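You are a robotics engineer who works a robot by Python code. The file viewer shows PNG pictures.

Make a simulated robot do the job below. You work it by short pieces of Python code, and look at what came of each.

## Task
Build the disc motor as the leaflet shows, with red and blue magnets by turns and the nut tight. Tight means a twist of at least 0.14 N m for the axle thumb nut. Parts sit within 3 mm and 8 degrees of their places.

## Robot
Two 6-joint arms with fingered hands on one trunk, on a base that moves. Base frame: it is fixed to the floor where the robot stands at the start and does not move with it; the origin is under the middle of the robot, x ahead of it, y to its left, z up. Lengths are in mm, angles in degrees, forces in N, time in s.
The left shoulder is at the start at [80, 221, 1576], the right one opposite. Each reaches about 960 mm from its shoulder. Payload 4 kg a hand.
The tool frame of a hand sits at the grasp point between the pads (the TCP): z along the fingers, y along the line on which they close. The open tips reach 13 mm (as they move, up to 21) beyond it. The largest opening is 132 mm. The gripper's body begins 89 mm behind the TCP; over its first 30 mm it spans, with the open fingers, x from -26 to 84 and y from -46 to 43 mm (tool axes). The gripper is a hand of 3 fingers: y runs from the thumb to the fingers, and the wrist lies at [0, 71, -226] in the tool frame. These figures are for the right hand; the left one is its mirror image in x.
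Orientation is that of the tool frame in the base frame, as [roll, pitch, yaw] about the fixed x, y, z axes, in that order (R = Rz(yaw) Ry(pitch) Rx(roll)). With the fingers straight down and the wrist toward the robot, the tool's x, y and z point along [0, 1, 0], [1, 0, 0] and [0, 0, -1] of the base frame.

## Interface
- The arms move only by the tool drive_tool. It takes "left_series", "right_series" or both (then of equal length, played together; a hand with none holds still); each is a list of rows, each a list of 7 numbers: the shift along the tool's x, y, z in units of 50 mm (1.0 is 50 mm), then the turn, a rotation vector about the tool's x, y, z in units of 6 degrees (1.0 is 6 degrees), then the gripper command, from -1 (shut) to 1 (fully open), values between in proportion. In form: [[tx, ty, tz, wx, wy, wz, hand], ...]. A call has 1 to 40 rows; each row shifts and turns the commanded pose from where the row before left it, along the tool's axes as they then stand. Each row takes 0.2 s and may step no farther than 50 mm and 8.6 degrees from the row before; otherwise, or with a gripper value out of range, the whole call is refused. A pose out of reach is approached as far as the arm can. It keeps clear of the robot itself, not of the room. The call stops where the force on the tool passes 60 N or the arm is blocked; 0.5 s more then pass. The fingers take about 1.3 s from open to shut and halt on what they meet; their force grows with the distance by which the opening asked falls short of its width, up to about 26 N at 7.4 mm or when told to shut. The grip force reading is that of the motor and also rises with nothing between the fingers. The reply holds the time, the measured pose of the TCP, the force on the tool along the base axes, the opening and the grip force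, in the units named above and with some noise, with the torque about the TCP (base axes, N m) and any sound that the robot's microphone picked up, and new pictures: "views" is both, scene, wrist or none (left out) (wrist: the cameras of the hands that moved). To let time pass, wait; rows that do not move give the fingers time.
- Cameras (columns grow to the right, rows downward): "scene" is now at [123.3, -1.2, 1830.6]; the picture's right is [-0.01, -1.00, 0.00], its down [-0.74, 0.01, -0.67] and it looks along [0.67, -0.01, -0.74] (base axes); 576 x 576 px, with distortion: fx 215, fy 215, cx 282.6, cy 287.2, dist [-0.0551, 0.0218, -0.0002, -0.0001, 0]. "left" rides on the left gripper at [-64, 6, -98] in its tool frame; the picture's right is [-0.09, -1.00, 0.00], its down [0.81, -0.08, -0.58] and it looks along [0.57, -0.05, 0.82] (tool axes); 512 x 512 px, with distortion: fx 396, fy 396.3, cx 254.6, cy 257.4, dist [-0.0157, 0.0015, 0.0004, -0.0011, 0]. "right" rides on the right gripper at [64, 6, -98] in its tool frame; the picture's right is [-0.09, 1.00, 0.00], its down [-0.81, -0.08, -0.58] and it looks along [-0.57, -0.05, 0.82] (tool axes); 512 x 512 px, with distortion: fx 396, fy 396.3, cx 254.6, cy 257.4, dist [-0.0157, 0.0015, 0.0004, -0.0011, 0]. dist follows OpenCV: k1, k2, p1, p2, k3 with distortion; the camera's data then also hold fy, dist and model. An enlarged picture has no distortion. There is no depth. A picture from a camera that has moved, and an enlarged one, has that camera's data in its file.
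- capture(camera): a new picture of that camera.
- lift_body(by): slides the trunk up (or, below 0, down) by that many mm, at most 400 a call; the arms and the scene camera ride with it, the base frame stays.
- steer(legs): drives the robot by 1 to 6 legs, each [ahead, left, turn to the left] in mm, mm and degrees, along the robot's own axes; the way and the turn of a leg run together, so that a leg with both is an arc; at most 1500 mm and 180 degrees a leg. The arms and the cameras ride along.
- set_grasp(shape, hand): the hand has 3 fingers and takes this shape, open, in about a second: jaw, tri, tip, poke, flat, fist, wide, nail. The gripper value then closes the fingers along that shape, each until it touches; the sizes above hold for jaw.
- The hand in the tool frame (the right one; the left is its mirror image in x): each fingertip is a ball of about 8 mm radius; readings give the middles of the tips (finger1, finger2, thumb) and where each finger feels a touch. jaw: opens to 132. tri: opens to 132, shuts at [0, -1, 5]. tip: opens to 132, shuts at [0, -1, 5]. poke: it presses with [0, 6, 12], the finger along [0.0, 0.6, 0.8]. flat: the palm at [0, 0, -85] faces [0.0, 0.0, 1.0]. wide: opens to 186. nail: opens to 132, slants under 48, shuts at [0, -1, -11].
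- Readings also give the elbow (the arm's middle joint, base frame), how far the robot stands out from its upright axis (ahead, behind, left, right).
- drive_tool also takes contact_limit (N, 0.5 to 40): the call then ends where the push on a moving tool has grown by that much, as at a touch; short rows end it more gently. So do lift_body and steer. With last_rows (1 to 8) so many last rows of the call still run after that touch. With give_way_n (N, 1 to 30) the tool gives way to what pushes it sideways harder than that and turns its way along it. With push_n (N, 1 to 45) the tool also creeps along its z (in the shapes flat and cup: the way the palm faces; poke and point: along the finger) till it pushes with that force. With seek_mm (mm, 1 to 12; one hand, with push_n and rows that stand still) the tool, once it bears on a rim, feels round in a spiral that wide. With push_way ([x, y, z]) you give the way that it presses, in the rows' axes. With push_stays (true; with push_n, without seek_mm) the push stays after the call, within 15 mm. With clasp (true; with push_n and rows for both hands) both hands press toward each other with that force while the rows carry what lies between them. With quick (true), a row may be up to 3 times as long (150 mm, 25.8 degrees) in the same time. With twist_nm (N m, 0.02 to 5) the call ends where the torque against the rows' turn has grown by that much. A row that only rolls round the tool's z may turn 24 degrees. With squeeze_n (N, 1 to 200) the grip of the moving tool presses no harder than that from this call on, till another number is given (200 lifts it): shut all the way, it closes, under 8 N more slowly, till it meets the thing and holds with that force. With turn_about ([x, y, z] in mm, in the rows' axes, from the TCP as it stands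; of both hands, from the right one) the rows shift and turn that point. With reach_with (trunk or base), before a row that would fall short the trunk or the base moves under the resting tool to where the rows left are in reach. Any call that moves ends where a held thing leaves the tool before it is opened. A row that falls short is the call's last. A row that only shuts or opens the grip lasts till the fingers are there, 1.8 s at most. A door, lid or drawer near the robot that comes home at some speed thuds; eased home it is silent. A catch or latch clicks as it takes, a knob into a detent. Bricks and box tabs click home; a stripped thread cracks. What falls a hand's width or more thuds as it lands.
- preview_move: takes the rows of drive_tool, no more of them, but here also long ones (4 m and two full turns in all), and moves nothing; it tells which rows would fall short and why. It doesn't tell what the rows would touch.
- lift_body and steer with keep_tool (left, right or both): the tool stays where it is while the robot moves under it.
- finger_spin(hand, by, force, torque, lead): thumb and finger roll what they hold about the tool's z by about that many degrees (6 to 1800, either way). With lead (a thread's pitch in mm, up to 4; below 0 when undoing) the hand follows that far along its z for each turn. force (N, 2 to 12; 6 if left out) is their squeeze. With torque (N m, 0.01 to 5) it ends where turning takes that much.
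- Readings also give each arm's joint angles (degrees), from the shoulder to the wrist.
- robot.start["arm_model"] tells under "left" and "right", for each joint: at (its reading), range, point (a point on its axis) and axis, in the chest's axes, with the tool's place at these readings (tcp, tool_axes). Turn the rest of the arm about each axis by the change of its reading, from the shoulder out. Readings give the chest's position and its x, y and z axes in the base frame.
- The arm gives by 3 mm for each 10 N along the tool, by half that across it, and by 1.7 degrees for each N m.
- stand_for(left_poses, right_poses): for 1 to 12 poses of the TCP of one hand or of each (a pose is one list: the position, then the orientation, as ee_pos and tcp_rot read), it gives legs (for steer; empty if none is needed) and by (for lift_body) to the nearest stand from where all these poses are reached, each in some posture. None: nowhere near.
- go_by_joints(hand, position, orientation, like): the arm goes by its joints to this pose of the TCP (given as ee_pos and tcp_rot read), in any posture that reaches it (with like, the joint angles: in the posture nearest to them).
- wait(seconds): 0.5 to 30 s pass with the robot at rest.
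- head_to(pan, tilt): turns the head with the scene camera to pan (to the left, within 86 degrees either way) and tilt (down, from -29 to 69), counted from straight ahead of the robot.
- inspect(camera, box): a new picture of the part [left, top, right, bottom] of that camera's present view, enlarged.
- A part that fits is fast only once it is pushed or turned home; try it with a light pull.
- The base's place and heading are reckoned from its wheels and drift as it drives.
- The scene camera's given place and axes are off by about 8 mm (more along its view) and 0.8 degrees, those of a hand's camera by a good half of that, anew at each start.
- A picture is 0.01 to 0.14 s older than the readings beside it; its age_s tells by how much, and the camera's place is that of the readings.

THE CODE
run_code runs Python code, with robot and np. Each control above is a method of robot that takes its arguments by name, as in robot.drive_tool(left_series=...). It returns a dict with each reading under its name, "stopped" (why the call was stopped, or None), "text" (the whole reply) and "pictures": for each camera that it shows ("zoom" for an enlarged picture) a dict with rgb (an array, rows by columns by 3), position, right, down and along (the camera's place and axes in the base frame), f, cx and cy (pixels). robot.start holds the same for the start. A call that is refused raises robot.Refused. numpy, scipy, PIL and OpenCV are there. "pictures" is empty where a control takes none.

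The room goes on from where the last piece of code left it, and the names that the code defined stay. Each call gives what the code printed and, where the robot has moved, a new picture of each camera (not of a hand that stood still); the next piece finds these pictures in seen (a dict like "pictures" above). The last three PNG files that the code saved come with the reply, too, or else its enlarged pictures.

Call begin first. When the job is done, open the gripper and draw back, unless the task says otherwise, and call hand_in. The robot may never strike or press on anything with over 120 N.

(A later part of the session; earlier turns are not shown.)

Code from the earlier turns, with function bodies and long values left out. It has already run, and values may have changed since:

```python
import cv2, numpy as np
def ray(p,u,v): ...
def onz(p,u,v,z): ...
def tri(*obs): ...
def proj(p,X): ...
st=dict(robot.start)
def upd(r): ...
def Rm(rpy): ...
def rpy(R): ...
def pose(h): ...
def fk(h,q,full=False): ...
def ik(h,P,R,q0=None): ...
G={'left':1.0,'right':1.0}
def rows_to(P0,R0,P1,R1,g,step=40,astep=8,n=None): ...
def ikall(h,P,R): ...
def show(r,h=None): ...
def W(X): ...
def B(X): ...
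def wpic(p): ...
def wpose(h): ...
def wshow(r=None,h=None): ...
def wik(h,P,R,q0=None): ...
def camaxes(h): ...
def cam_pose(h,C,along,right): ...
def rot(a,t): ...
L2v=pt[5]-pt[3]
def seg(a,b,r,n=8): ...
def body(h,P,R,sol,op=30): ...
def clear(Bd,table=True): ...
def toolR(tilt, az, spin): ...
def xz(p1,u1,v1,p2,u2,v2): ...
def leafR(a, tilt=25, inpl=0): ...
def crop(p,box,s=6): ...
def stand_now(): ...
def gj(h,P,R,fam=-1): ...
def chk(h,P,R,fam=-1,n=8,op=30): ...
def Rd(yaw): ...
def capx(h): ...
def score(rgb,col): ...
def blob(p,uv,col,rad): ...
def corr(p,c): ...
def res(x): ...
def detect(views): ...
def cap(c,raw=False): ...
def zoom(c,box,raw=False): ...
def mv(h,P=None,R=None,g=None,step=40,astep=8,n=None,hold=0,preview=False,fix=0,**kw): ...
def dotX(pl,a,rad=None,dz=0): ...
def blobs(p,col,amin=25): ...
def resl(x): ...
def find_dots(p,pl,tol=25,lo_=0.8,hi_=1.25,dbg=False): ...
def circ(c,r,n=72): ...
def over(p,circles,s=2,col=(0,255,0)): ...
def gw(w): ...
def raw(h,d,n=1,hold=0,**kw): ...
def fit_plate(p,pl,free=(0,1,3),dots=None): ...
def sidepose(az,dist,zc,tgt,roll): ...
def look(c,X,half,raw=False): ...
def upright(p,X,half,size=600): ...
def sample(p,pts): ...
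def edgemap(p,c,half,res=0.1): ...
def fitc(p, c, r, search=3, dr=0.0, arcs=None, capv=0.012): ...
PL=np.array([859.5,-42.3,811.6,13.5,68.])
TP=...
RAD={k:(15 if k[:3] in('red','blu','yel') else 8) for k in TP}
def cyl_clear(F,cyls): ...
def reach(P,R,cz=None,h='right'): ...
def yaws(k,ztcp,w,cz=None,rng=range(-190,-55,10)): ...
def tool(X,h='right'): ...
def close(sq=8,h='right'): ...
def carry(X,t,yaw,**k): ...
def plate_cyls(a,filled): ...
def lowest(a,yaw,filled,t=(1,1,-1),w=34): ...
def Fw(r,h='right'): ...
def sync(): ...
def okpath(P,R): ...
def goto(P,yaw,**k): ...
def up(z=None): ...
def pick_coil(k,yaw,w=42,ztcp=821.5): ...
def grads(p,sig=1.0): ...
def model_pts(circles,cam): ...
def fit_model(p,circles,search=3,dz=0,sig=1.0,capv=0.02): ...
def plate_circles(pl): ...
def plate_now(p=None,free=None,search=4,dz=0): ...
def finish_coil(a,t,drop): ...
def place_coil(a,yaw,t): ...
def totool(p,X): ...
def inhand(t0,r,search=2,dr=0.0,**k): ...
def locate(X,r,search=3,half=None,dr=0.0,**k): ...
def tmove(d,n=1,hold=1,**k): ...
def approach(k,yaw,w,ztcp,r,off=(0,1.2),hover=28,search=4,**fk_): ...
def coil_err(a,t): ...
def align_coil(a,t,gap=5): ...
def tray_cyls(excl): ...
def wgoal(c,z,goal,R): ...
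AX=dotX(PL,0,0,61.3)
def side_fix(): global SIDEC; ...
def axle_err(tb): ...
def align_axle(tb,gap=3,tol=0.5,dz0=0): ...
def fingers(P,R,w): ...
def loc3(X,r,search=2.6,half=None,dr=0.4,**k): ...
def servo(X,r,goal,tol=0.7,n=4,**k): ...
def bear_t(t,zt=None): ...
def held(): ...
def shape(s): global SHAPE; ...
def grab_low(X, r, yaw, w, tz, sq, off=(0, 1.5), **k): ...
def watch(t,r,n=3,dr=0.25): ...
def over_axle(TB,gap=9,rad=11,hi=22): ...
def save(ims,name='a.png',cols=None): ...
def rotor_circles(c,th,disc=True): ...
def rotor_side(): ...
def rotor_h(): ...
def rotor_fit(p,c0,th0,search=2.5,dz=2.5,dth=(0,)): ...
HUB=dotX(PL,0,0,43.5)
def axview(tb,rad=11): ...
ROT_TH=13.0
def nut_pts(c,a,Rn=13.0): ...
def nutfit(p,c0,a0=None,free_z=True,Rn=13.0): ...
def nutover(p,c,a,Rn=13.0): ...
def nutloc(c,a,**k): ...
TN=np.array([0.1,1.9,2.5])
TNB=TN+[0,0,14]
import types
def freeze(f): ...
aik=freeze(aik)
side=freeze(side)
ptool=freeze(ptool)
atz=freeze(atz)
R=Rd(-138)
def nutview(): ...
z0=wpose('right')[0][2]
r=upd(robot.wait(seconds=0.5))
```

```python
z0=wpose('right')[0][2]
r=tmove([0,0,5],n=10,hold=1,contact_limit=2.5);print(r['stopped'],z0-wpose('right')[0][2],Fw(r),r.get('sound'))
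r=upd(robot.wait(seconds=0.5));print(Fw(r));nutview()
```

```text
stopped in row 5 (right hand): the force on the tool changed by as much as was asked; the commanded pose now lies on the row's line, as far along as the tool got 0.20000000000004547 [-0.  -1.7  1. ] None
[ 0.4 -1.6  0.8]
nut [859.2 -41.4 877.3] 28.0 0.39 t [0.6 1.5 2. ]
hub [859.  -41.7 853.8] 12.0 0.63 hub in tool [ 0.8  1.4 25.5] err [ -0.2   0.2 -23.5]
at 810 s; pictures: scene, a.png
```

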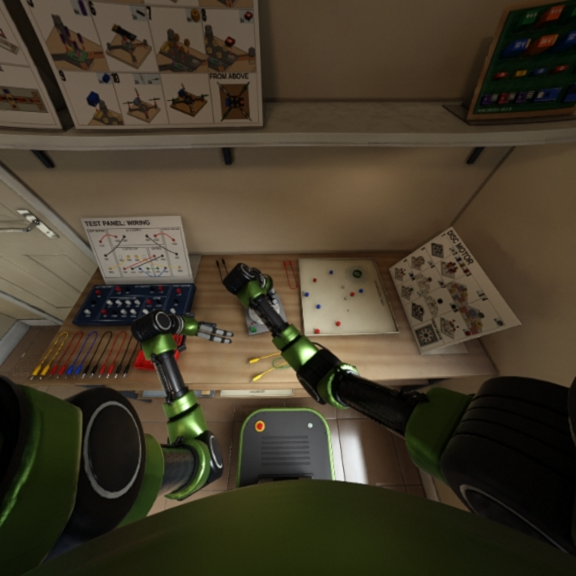

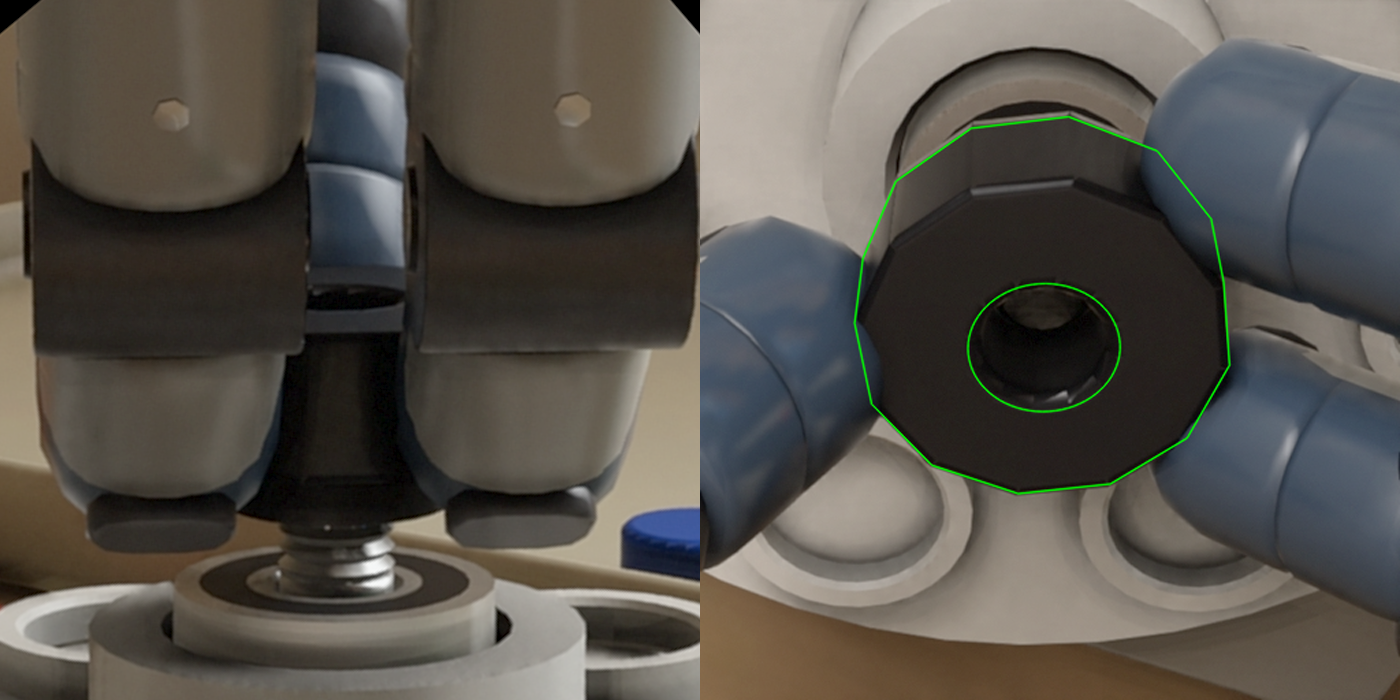

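```python
r=upd(robot.finger_spin(hand='right',by=360,force=6,torque=0.08,lead=1.25));print(r['text'][:900])
nutview()
```

```text
clock: 872.3
left_ee_pos: [1198.0, -211.4, 898.2]
left_tcp_rot: [138.3, -29.6, 37.6]
left_ft_force: [0.1, -0.2, -0.3]
left_mean force: [0.03, 0.11, -0.16]
left_moment: [0.0, 0.02, 0.0]
left_grip_width: 130.6
left_finger_force: 0.1
left_shape: jaw
left_fingertips: [[-13.3, 74.6, 5.2], [12.1, 74.3, 5.7], [-0.3, -75.0, 4.3]]
left_joint angles: [26.0, -9.2, 0.0, 123.1, 22.2, -93.2, -131.3]
left_elbow: [1016.3, -527.7, 983.7]
right_ee_pos: [1386.1, -191.7, 878.4]
right_tcp_rot: [-179.6, 0.4, -80.2]
right_ft_force: [0.2, 0.2, -1.0]
right_mean force: [-0.25, -0.66, -0.06]
right_moment: [0.01, 0.01, 0.02]
right_grip_width: 26.5
right_finger_force: 0.0
right_shape: tip
right_fingertips: [[11.3, 21.1, 4.5], [-12.0, 21.9, 6.0], [-0.2, -23.4, 4.3]]
right_joint angles: [-40.7, 26.4, 0.0, 80.7, -41.4, -101.8, -101.8]
right_elbow: [1362.5, -543.9, 1039.9]
trunk travel left (down, up): [-612.0, 228.0]
r
nut [859.4 -42.1 876.2] 18.2 0.5 t [-0.4  1.   1.5]
hub [859.3 -42.5 854.2] 12.0 0.65 hub in tool [ 0.   1.  23.5] err [ -0.5  -0.  -22. ]
at 872 s; pictures: scene, right, a.png
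```

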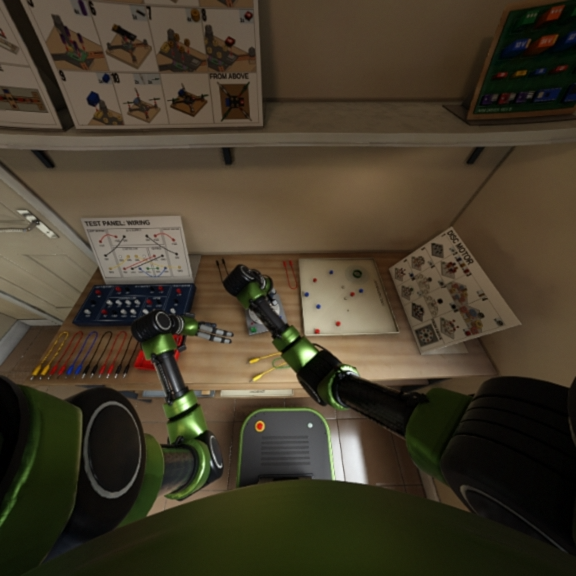

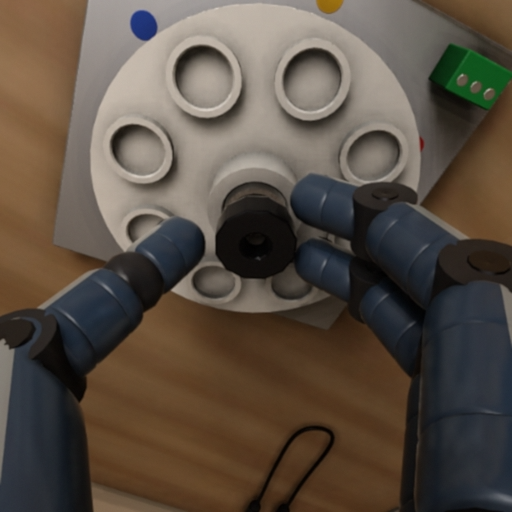

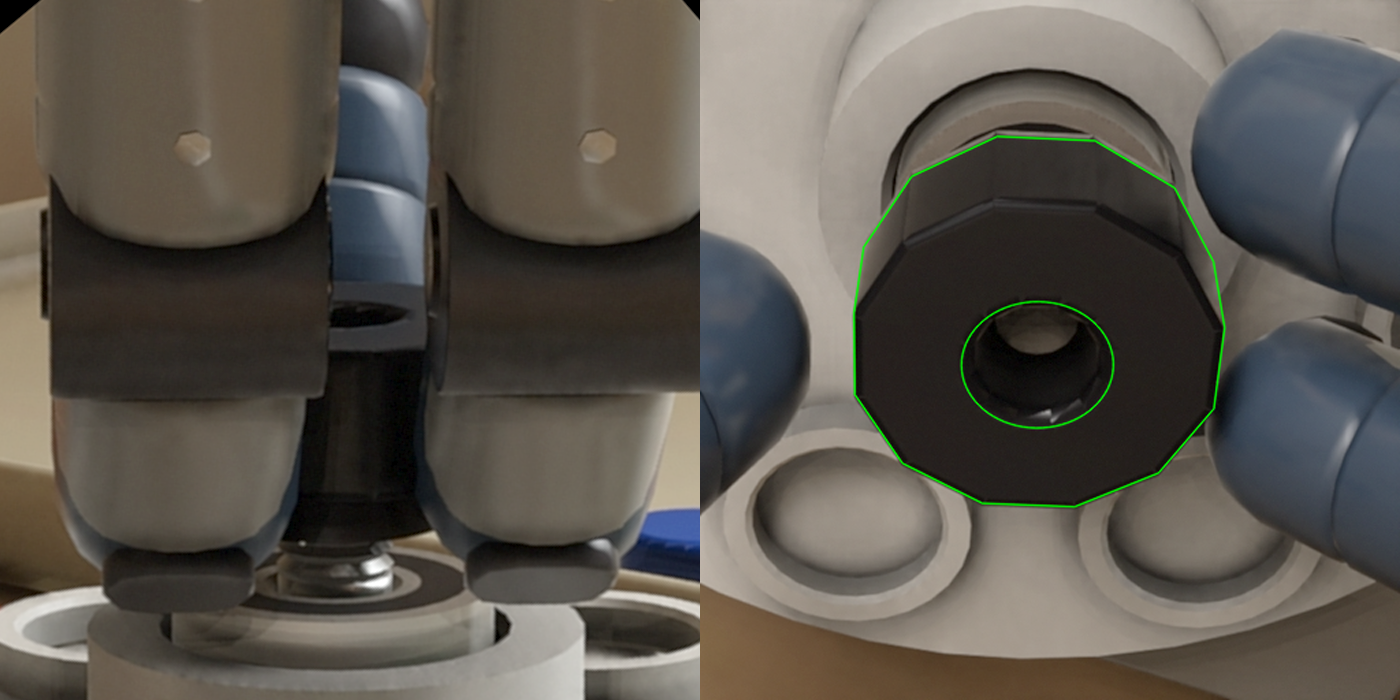

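```python
print(r['stopped'],r['text'][900:])
G['right']=gw(r['right_grip_width'])
r=upd(robot.finger_spin(hand='right',by=720,force=6,torque=0.08,lead=1.25));print(r['stopped'],r['text'][r['text'].find('head pan'):]);G['right']=gw(r['right_grip_width'])
nutview()
```

```text
None obot x, y, heading: [1164.5, -693.0, 57.9]
stands out: [590.0, 290.0, 414.0, 320.0]
chest position: [1165.3, -687.4, 1359.1]
chest axes: [[0.532, 0.8467, -0.0019], [-0.8467, 0.532, -0.0011], [0.0001, 0.0022, 1.0]]
head pan, tilt: [0.0, 55.0]
fingers rolled: 360.0
strokes: 8
None head pan, tilt: [0.0, 55.0]
fingers rolled: 360.0
strokes: 8
nut [860.4 -41.6 876.1] 39.5 0.52 t [-0.7 -0.5  0.3]
hub [860.4 -41.9 855. ] 12.0 0.64 hub in tool [-0.2 -0.8 21.4] err [ -0.5   0.3 -21.1]
at 934 s; pictures: scene, a.png
```

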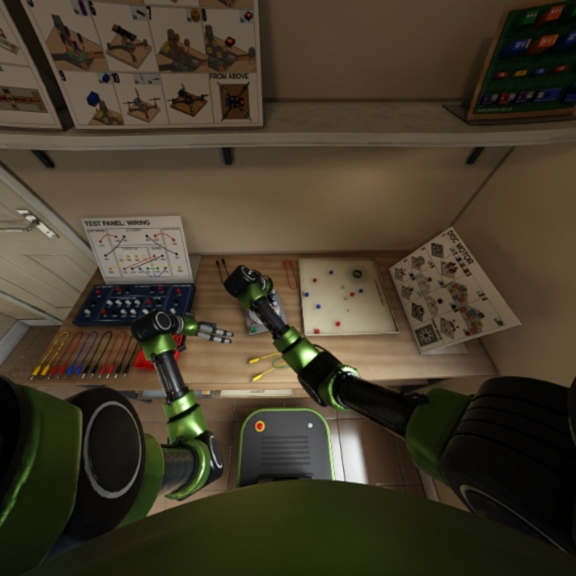

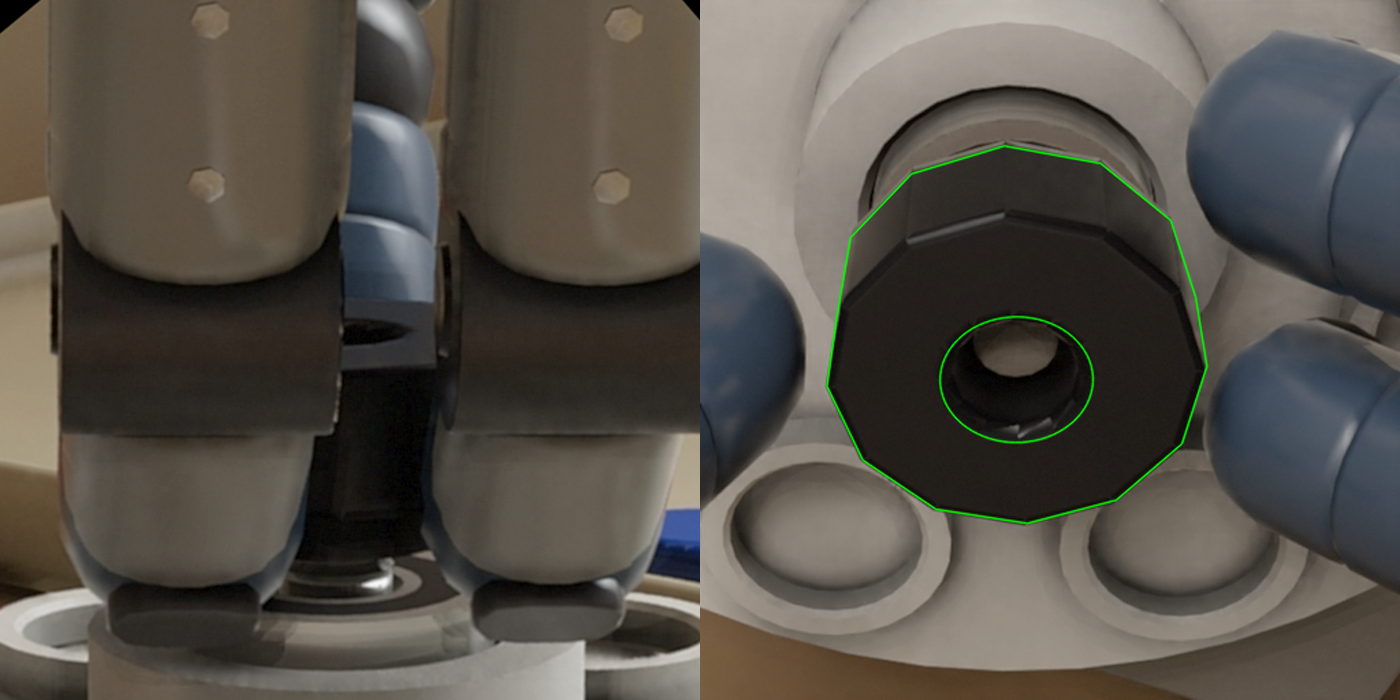

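```python
def recentre(zt=2.6):
    p=cap('right');P,R=ptool(p);cn,an,t,z=nutloc(P+R@[0,0.5,1.5],None)
    d=t-[0,1.0,zt]
    if np.abs(d).max()>0.7:
        tmove(d,hold=3);cn,an,t,z=nutloc(cn,an)
    return cn,an
def spin(by,**k):
    r=upd(robot.finger_spin(hand='right',by=by,**k));print(r['stopped'],r['text'][r['text'].find('head pan')+28:],r.get('sound'),'M',r['right_moment']);G['right']=gw(r['right_grip_width']);return r
G['right']=gw(27)
recentre();r=spin(360,force=6,torque=0.08,lead=1.25)
nutview()
```

```text
nut [860.4 -41.6 876.1] 9.4 0.52 t [-0.7 -0.5  0.3]
nut [860.9 -43.1 874.7] 9.6 0.52 t [0.6 0.9 2.6]
None fingers rolled: 360.0
strokes: 8 None M [-0.02, 0.02, 0.0]
nut [859.6 -42.4 875. ] 28.9 0.53 t [-0.8 -0.8 -0.1]
hub [859.6 -42.7 855.1] 12.0 0.63 hub in tool [-0.  -1.  19.7] err [ -0.7   0.2 -19.8]
at 998 s; pictures: scene, a.png
```

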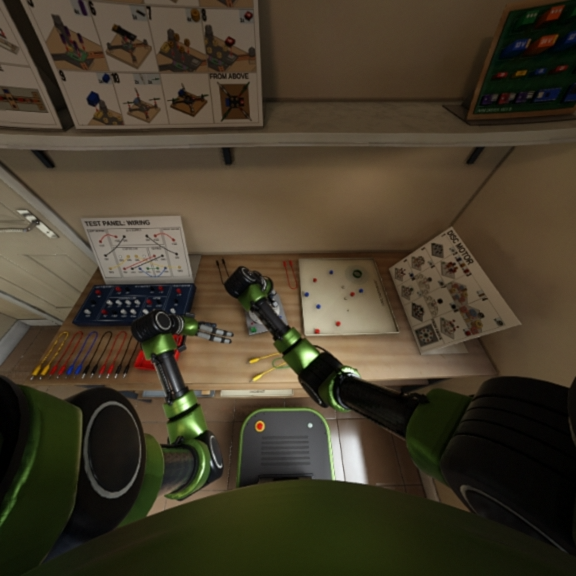

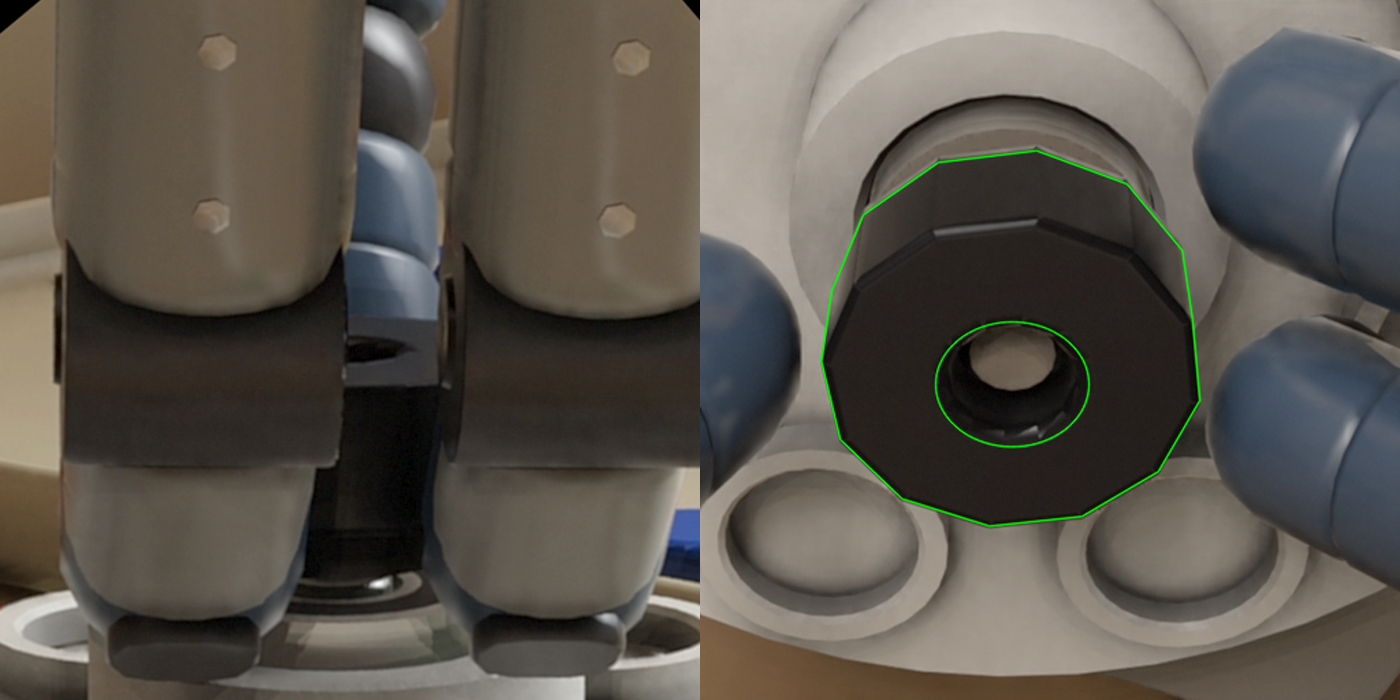

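```python
G['right']=gw(27)
recentre(3.0);r=spin(360,force=6,torque=0.08,lead=1.25)
nutview()
```

```text
nut [859.6 -42.4 875. ] -1.0 0.53 t [-0.7 -0.8 -0.2]
nut [858.9 -42.5 874.2] -1.0 0.51 t [-0.8  0.9  3.9]
None fingers rolled: 360.0
strokes: 8 None M [-0.01, 0.01, -0.01]
nut [858.6 -41.9 873.3] 24.2 0.36 t [-0.3 -0.6  2.5]
hub [858.5 -42.2 854.6] 12.0 0.61 hub in tool [ 0.7 -0.6 21.2] err [ -1.1  -0.  -18.7]
at 1059 s; pictures: scene, right, a.png
```

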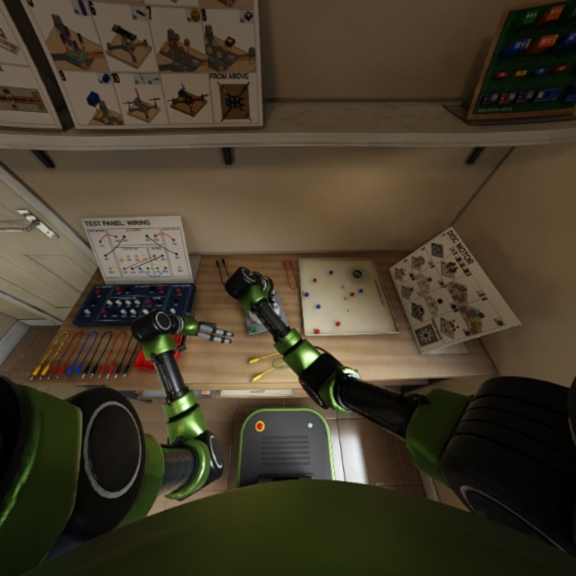

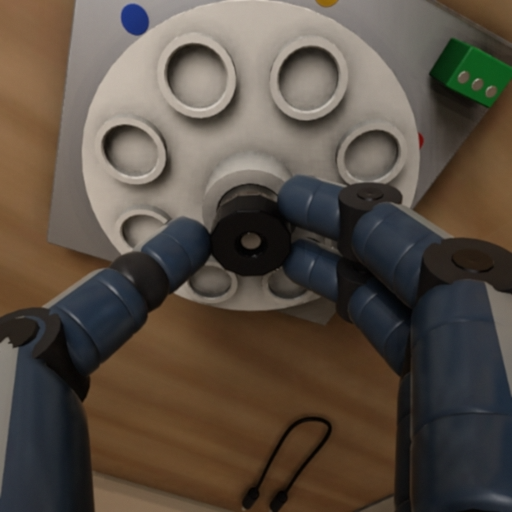

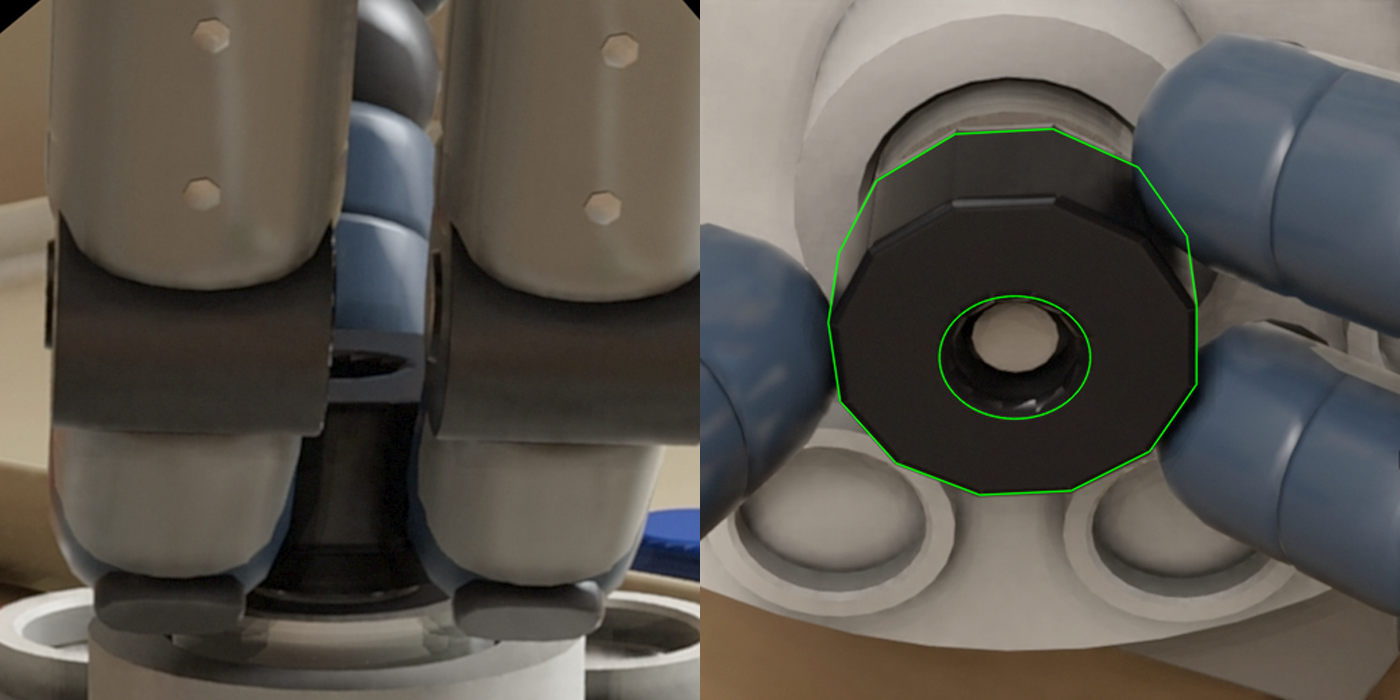

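```python
wshow()
mv('right',g=gw(29),n=1,hold=1)
mv('right',R=Rd(-138),n=1,hold=2)
recentre(2.5);r=spin(360,force=8,torque=0.08,lead=1.25)
nutview();wshow()
```

```text
left P [745.1 105.4 898.2] rpy [138.3 -29.6 -20.6] F [0.4 0.7 0. ] M [-0.05, -0.01, 0.04] w 130.6 gf 0.1 q [26, -9, 0, 123, 22, -93, -131]
 right P [858.  -42.8 875.4] rpy [-179.5    2.5 -138.5] F [-0.9  0.3  0.4] M [0.0, 0.01, -0.01] w 21.0 gf 0.1 q [-41, 25, 0, 82, -41, -101, -100]
nut [860.  -42.8 873.4] 24.2 0.49 t [-0.5 -0.3  2.5]
nut [859.3 -40.9 872.8] 23.7 0.48 t [ 0.6 -0.5  1.9]
the twist at the wrist rose to the torque asked for fingers rolled: 105.0
strokes: 3
stopped: the twist at the wrist rose to the torque asked for None M [0.02, -0.04, -0.01]
nut [860.5 -42.5 872.8] 14.2 0.38 t [-0.1  0.2  1.4]
hub [860.4 -42.8 854. ] 12.0 0.68 hub in tool [ 0.3  0.  20.2] err [ -0.4   0.1 -18.8]

 left P [745.  105.3 898.2] rpy [138.3 -29.6 -20.6] F [-0.4 -0.   0.1] M [0.01, 0.03, 0.01] w 130.6 gf 0.2 q [26, -9, 0, 123, 22, -93, -131]
 right P [859.4 -42.2 874.9] rpy [179.4   0.3 -99.1] F [ 0.2  0.  -0.5] M [-0.02, -0.04, -0.01] w 25.6 gf 0.1 q [-38, 20, 0, 90, -28, -82, -136]
at 1095 s; pictures: scene, right, a.png
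```

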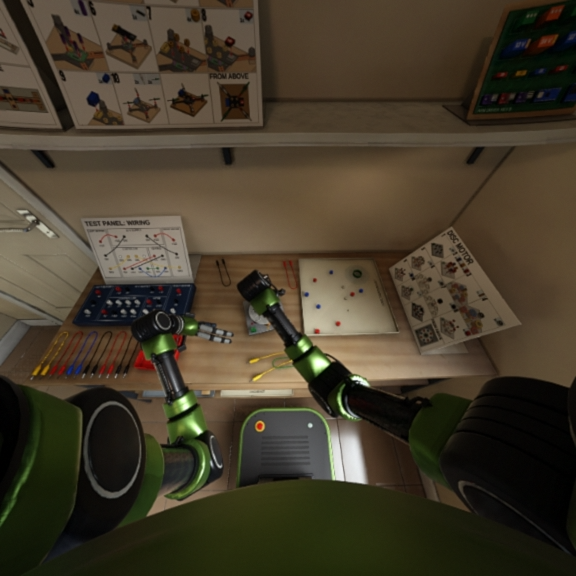

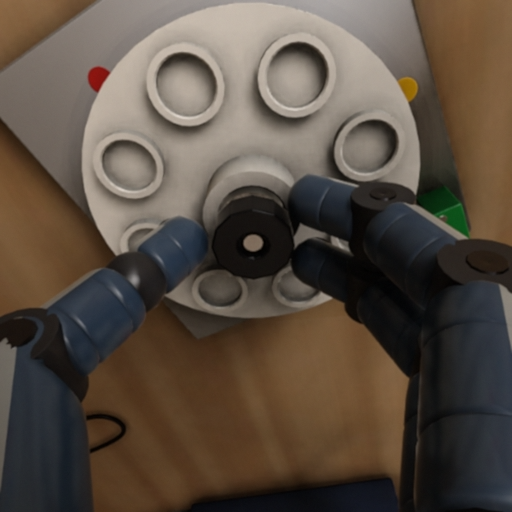

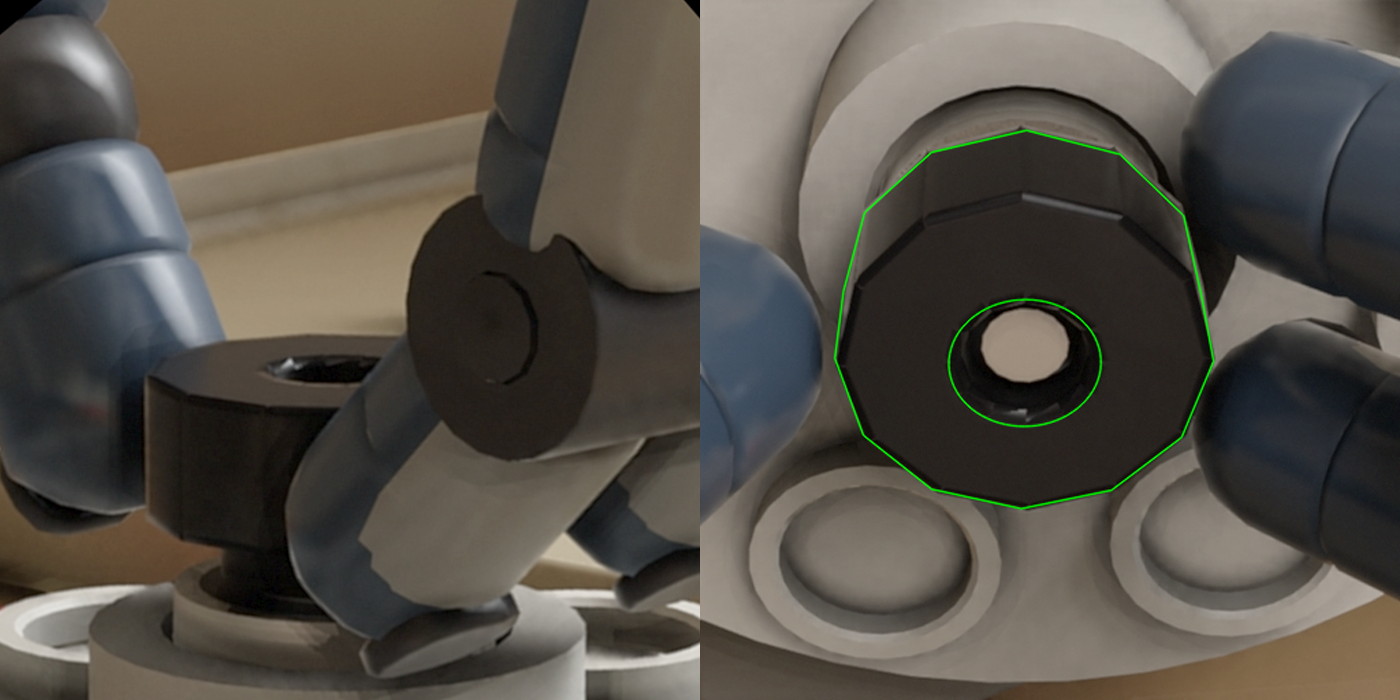

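```python
def Mz(n=4):
    v=[upd(robot.wait(seconds=0.5))['right_moment'][2] for i in range(n)];return float(np.mean(v)),v
mv('right',g=gw(29),n=1,hold=1)
cn,an=recentre(1.8)
print('free',Mz(4))
close(20);print('gripped',Mz(4),Fw(st))
def nutang(cn,an):
    z=look('right',cn,24);c,a,sc=nutfit(z,cn,an);P,R=ptool(z);return a,np.degrees(np.arctan2(R[1,0],R[0,0]))
an,yw=nutang(cn,an);print(an,yw)
def twist(deg):
    return upd(robot.drive_tool(right_series=[[0,0,0,0,0,deg/6/2,-1]]*2+[[0,0,0,0,0,0,-1]],turn_about=[0,1.0,0]))
for i in range(8):
    r=twist(2.5);m,v=Mz(3);an,yw=nutang(cn,an-1.5);print(i,'Mz',round(m,3),v,'nut',round(an,1),'yaw',round(yw,1),r.get('sound'),r['stopped'],Fw(st))
    if abs(m)>0.15: break
```

```text
nut [860.5 -42.4 872.8] 15.2 0.39 t [-0.2  0.1  1.5]
nut [860.5 -42.4 872.8] 15.1 0.39 t [-0.2  0.1  1.4]
free (0.004999999999999999, [0.0, 0.0, 0.03, -0.01])
closed w 17.3 f 19.7 tips [[12.3, 15.7, 5.0], [-11.5, 16.2, 5.6], [0.1, -16.1, 4.0]] touch [[8.5, 12.0, 4.9], [-6.5, 12.4, 5.6], [1.0, -11.4, 4.1]] F [2.7 1.5 0.3]
gripped (0.0475, [0.04, 0.04, 0.05, 0.06]) [ 2.4  1.  -0.2]
15.087495045965204 -98.97099743326758
0 Mz 0.133 [0.13, 0.12, 0.15] nut 15.6 yaw -101.1 None None [ 0.5 -0.1  0.2]
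1 Mz 0.153 [0.16, 0.14, 0.16] nut 15.9 yaw -103.7 None None [ 0.5 -0.6  0.1]
at 1107 s; pictures: scene, right, 1512_zoom.png, 1518_zoom.png, 1524_zoom.png
```

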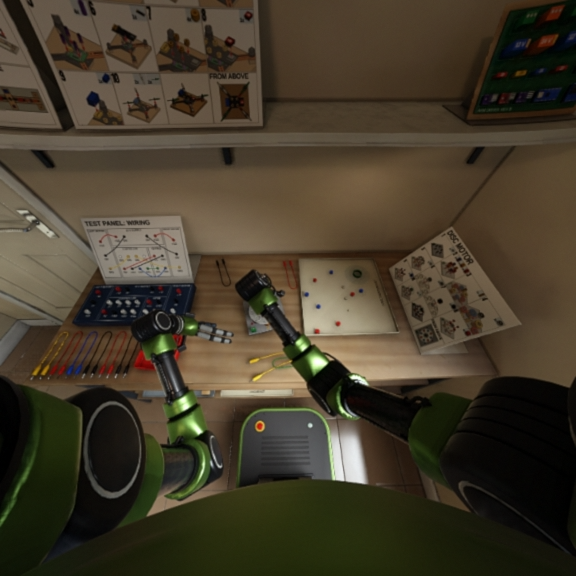

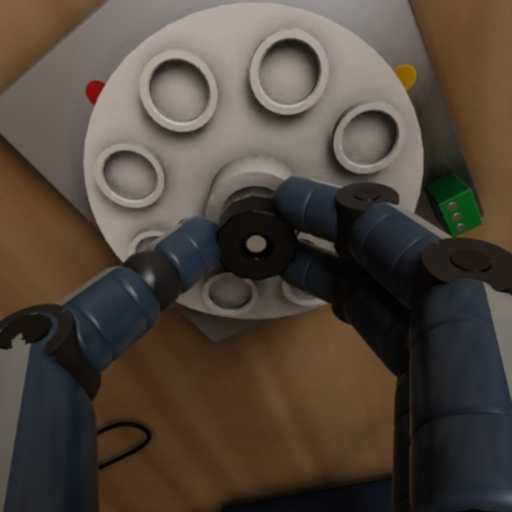

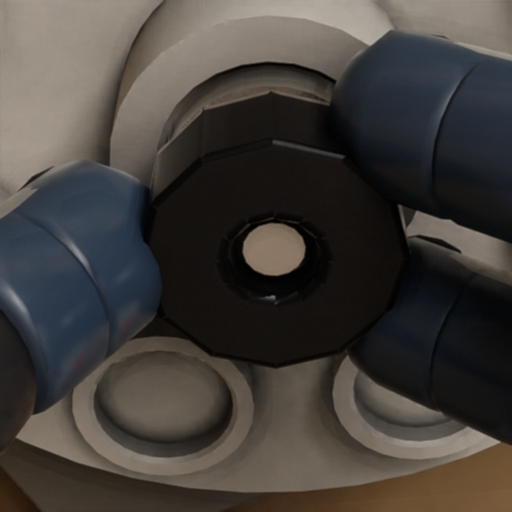

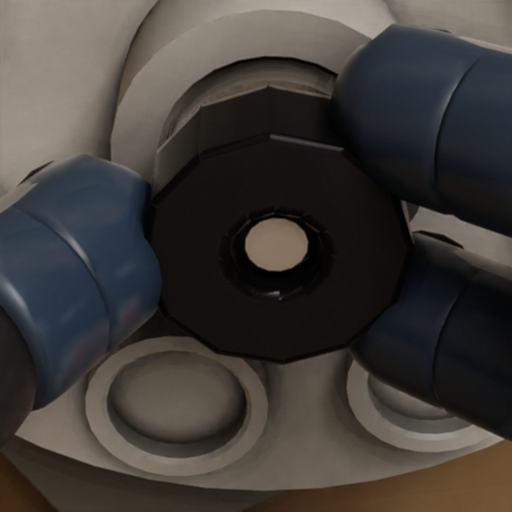

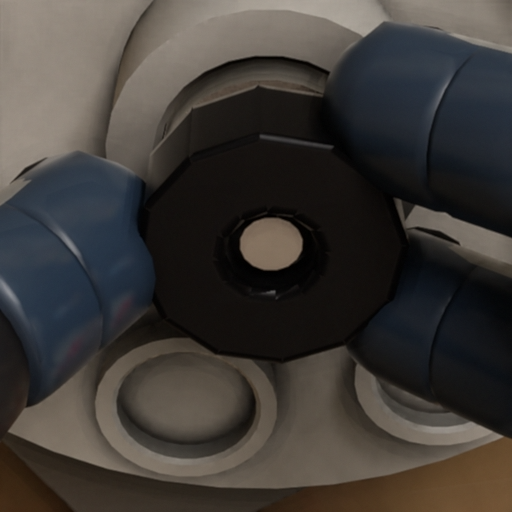

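```python
def plate_angle():
    p=cap('right');q,rms,n=fit_plate(p,PL,free=(3,));return round(q[3],1),round(rms,1),n
try: print(plate_angle())
except Exception as e: print('pa',e)
for i in range(8):
    r=twist(2.5);m,v=Mz(3);an,yw=nutang(cn,an-1);print(i,'Mz',round(m,3),v,'nut',round(an,1),'yaw',round(yw,1),r.get('sound'),r['stopped'],Fw(st),st['right_finger_force'])
    if abs(m)>0.205: break
try: print(plate_angle())
except Exception as e: print('pa',e)
z=look('right',cn,24);save([nutover(z,*nutfit(z,cn,an)[:2])])
```

```text
pa need at least one array to concatenate
0 Mz 0.117 [0.13, 0.1, 0.12] nut 15.8 yaw -106.1 None None [-0.6 -0.8 -0.2] 20.4
1 Mz 0.113 [0.1, 0.13, 0.11] nut 15.5 yaw -108.6 None None [-1.1 -1.8  0.2] 20.6
2 Mz 0.16 [0.16, 0.15, 0.17] nut 13.9 yaw -110.9 None None [-3.3 -2.6 -0. ] 19.8
3 Mz 0.157 [0.17, 0.15, 0.15] nut 13.0 yaw -113.4 None None [-0.5 -2.9  0.2] 20.1
4 Mz 0.183 [0.18, 0.21, 0.16] nut 10.9 yaw -116.3 None None [-3.6 -3.   0. ] 19.8
5 Mz 0.183 [0.19, 0.18, 0.18] nut 9.3 yaw -118.4 None None [-2.2 -5.1  0.3] 19.6
6 Mz 0.233 [0.26, 0.25, 0.19] nut 7.4 yaw -120.7 None None [-3.1 -5.4 -0.1] 20.6
(np.float64(13.7), np.float64(0.1), 1)
at 1123 s; pictures: scene, right, a.png
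```

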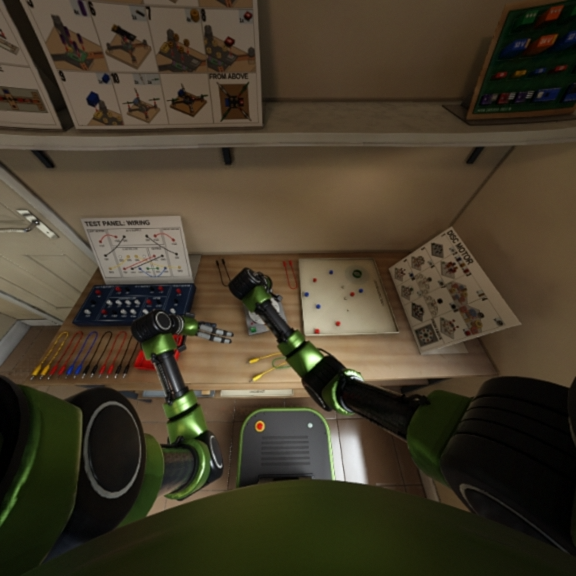

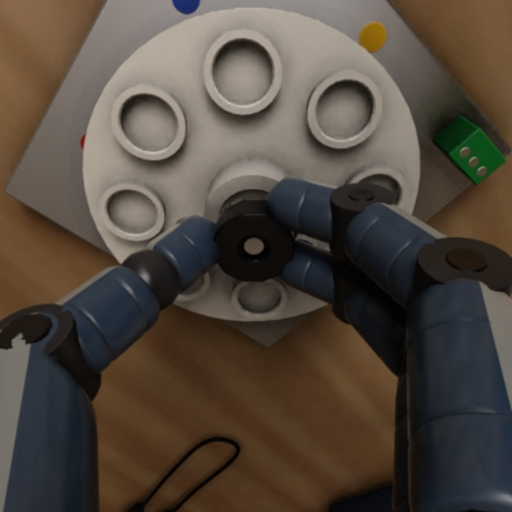

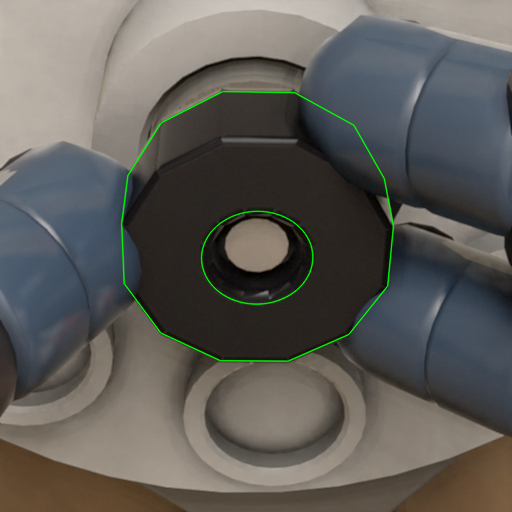

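```python
print(Mz(6))
r=mv('right',g=gw(34),n=1,hold=2);print(r.get('sound'),Mz(2))
an,yw=nutang(cn,an);print('nut',an,yw);NUT_A=an
raw('right',[0,0,40],n=4,hold=1)
p=cap('right');c,th,sc,med=rotor_fit(p,HUB,ROT_TH,dth=(-2,-1,0,1,2));print(c,th,sc)
try: print(fit_plate(p,PL))
except Exception as e: print(e)
sv=side(HUB+[0,0,2],30,700);z=look('right',HUB+[0,0,10],28)
save([over(sv,[],1),over(z,[],1)])
```

```text
(0.21666666666666665, [0.25, 0.22, 0.2, 0.22, 0.21, 0.2])
None (0.005, [0.01, 0.0])
nut 7.715340532675787 -120.61510517237518
[859.1 -41.6 853.4] 12.0 0.7774462379045984
(array([858.7, -42.2, 811.6,  13.1,  68. ]), np.float64(1.7327744257376154e-06), 1)
at 1130 s; pictures: scene, right, a.png
```

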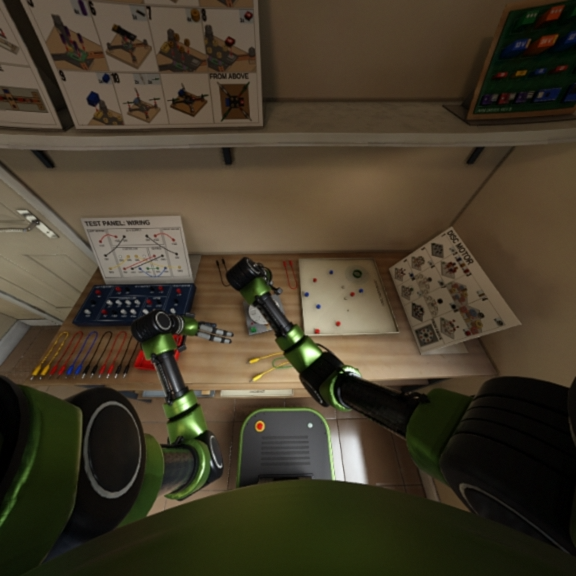

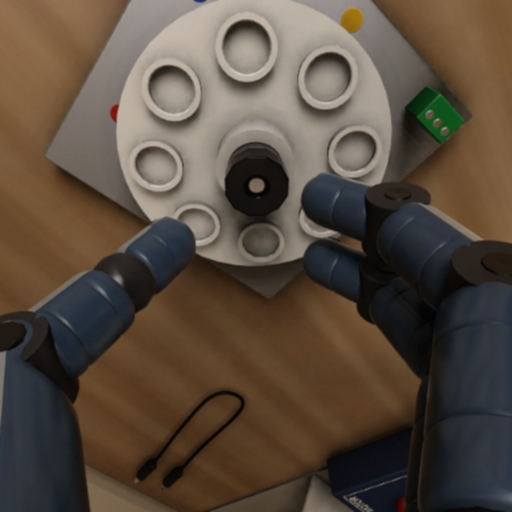

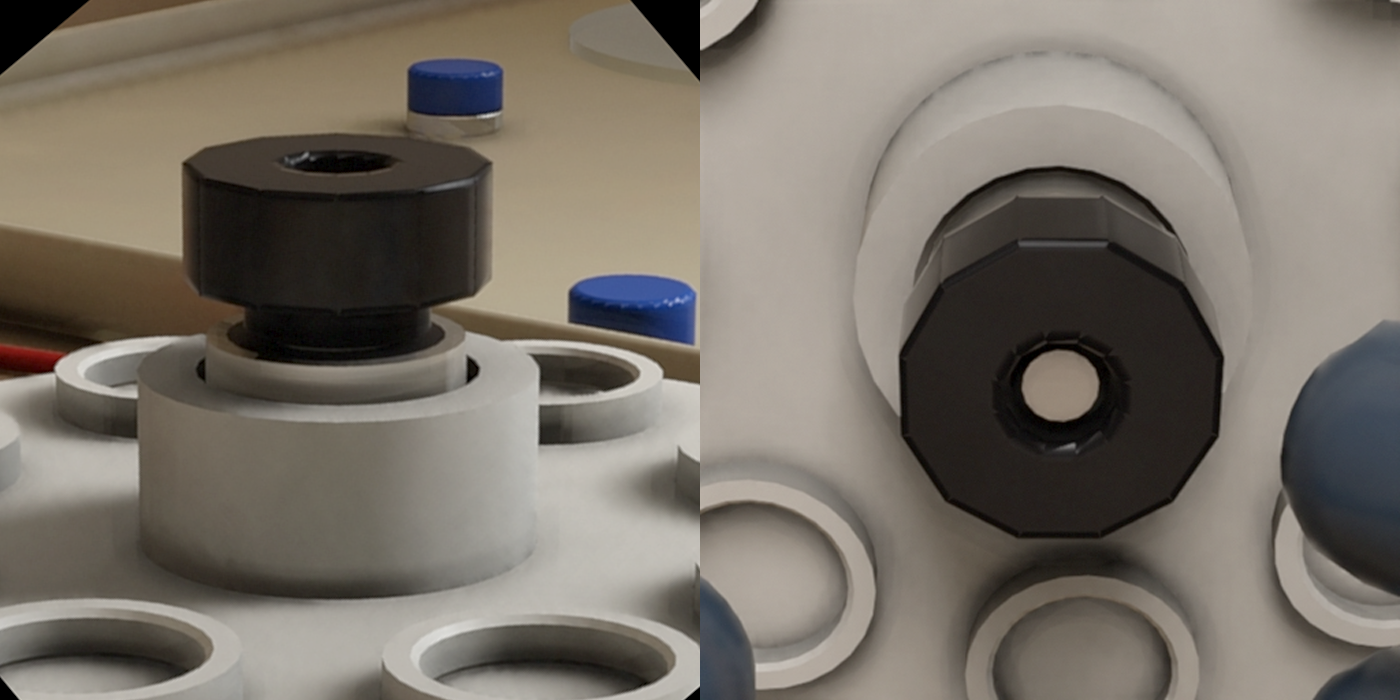

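View /workdir/runs/start0/leaf2.png

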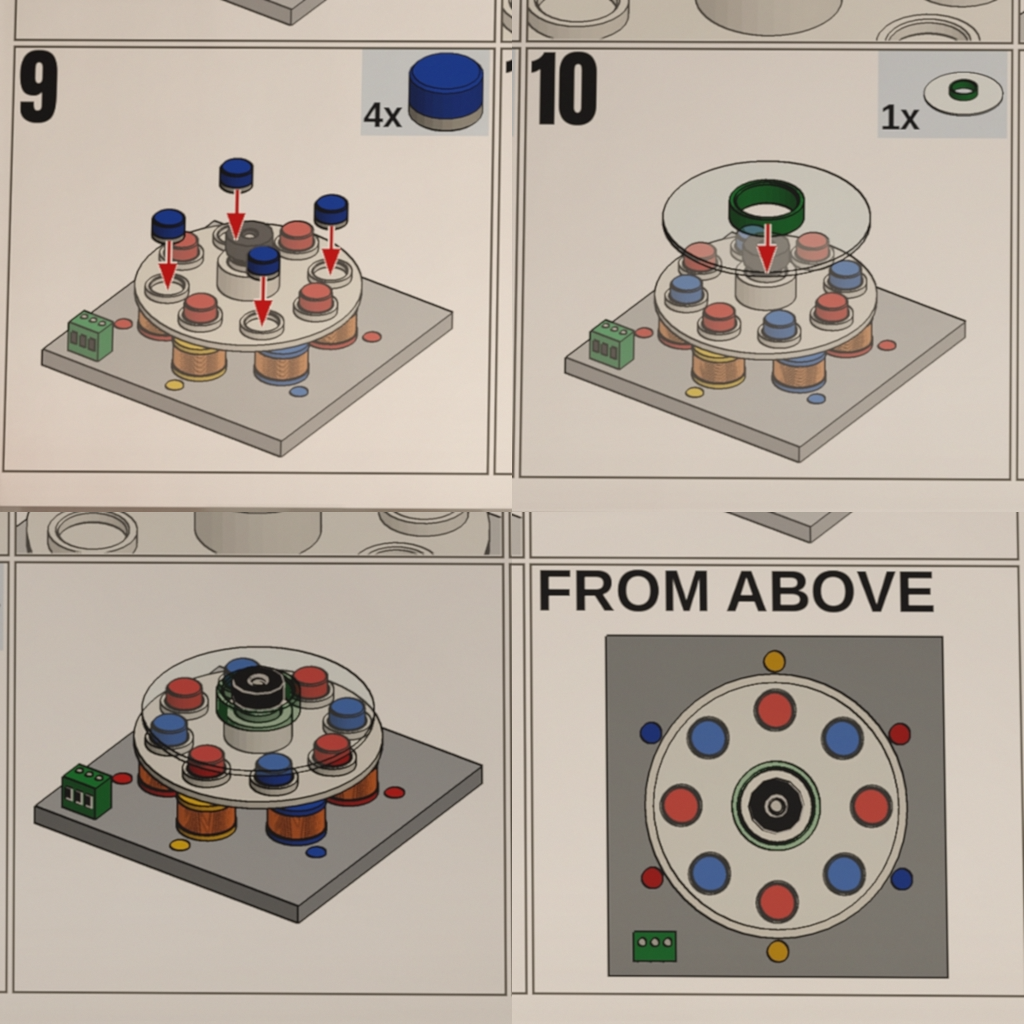

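```python
ROT_TH=12.0
goto([950,-230,915],-128,step=30)
shape('jaw');mv('right',g=gw(26),n=1,hold=1)
for k in ['r1','r2','r3','r4','b1','b2','b3','b4']: print(k,RAD.get(k),[(y[0],y[1],y[2][:4]) for y in yaws(k,817.5,22,rng=range(-180,-55,15))])
X=np.array(TP['r1']);goto(X+[0,0,30],-125,hold=2)
z=look('right',X,18);sv=side(X+[0,0,-5],16,512)
save([over(z,[(X,8)],1),over(sv,[],1)])
```

```text
r1 8 [(-180, 18.4, 'rim0'), (-165, 16.8, 'rim0'), (-150, 17.8, 'rim0'), (-135, 21.5, 'rim0'), (-120, 27.8, 'rim0'), (-105, 30.6, 'b3')]
r2 8 [(-180, -5.4, 'peg1'), (-165, -5.3, 'peg1'), (-150, -0.4, 'peg1'), (-135, -5.1, 'peg1'), (-120, -5.6, 'peg1')]
r3 8 [(-165, 15.2, 'rim2'), (-150, 7.3, 'rim2'), (-135, 2.0, 'rim2'), (-120, -0.6, 'rim2'), (-105, -1.2, 'rim2')]
r4 8 [(-150, -6.4, 'rim2'), (-135, -7.1, 'rim2'), (-120, -9.5, 'rim2'), (-105, -9.5, 'rim2'), (-90, -7.5, 'rim2')]
b1 8 [(-150, 35.5, 'cdis'), (-135, 35.8, 'r1'), (-120, 38.2, 'r1'), (-105, 41.7, 'rim3')]
b2 8 [(-180, -0.5, 'r2'), (-165, 1.6, 'r2'), (-150, 1.2, 'r2'), (-135, -0.4, 'r2'), (-120, 2.6, 'r2')]
b3 8 [(-180, -8.8, 'rim0'), (-165, -9.5, 'rim0'), (-150, -9.5, 'rim0'), (-135, -9.5, 'rim0'), (-120, -8.5, 'rim0'), (-105, -4.0, 'rim0'), (-90, 2.5, 'rim0')]
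b4 8 [(-165, 16.8, 'rim0'), (-150, 17.9, 'rim0'), (-135, 21.6, 'rim0'), (-120, 27.8, 'rim0'), (-105, 36.1, 'rim0'), (-90, 38.4, 'b3')]
at 1137 s; pictures: scene, right, a.png
```

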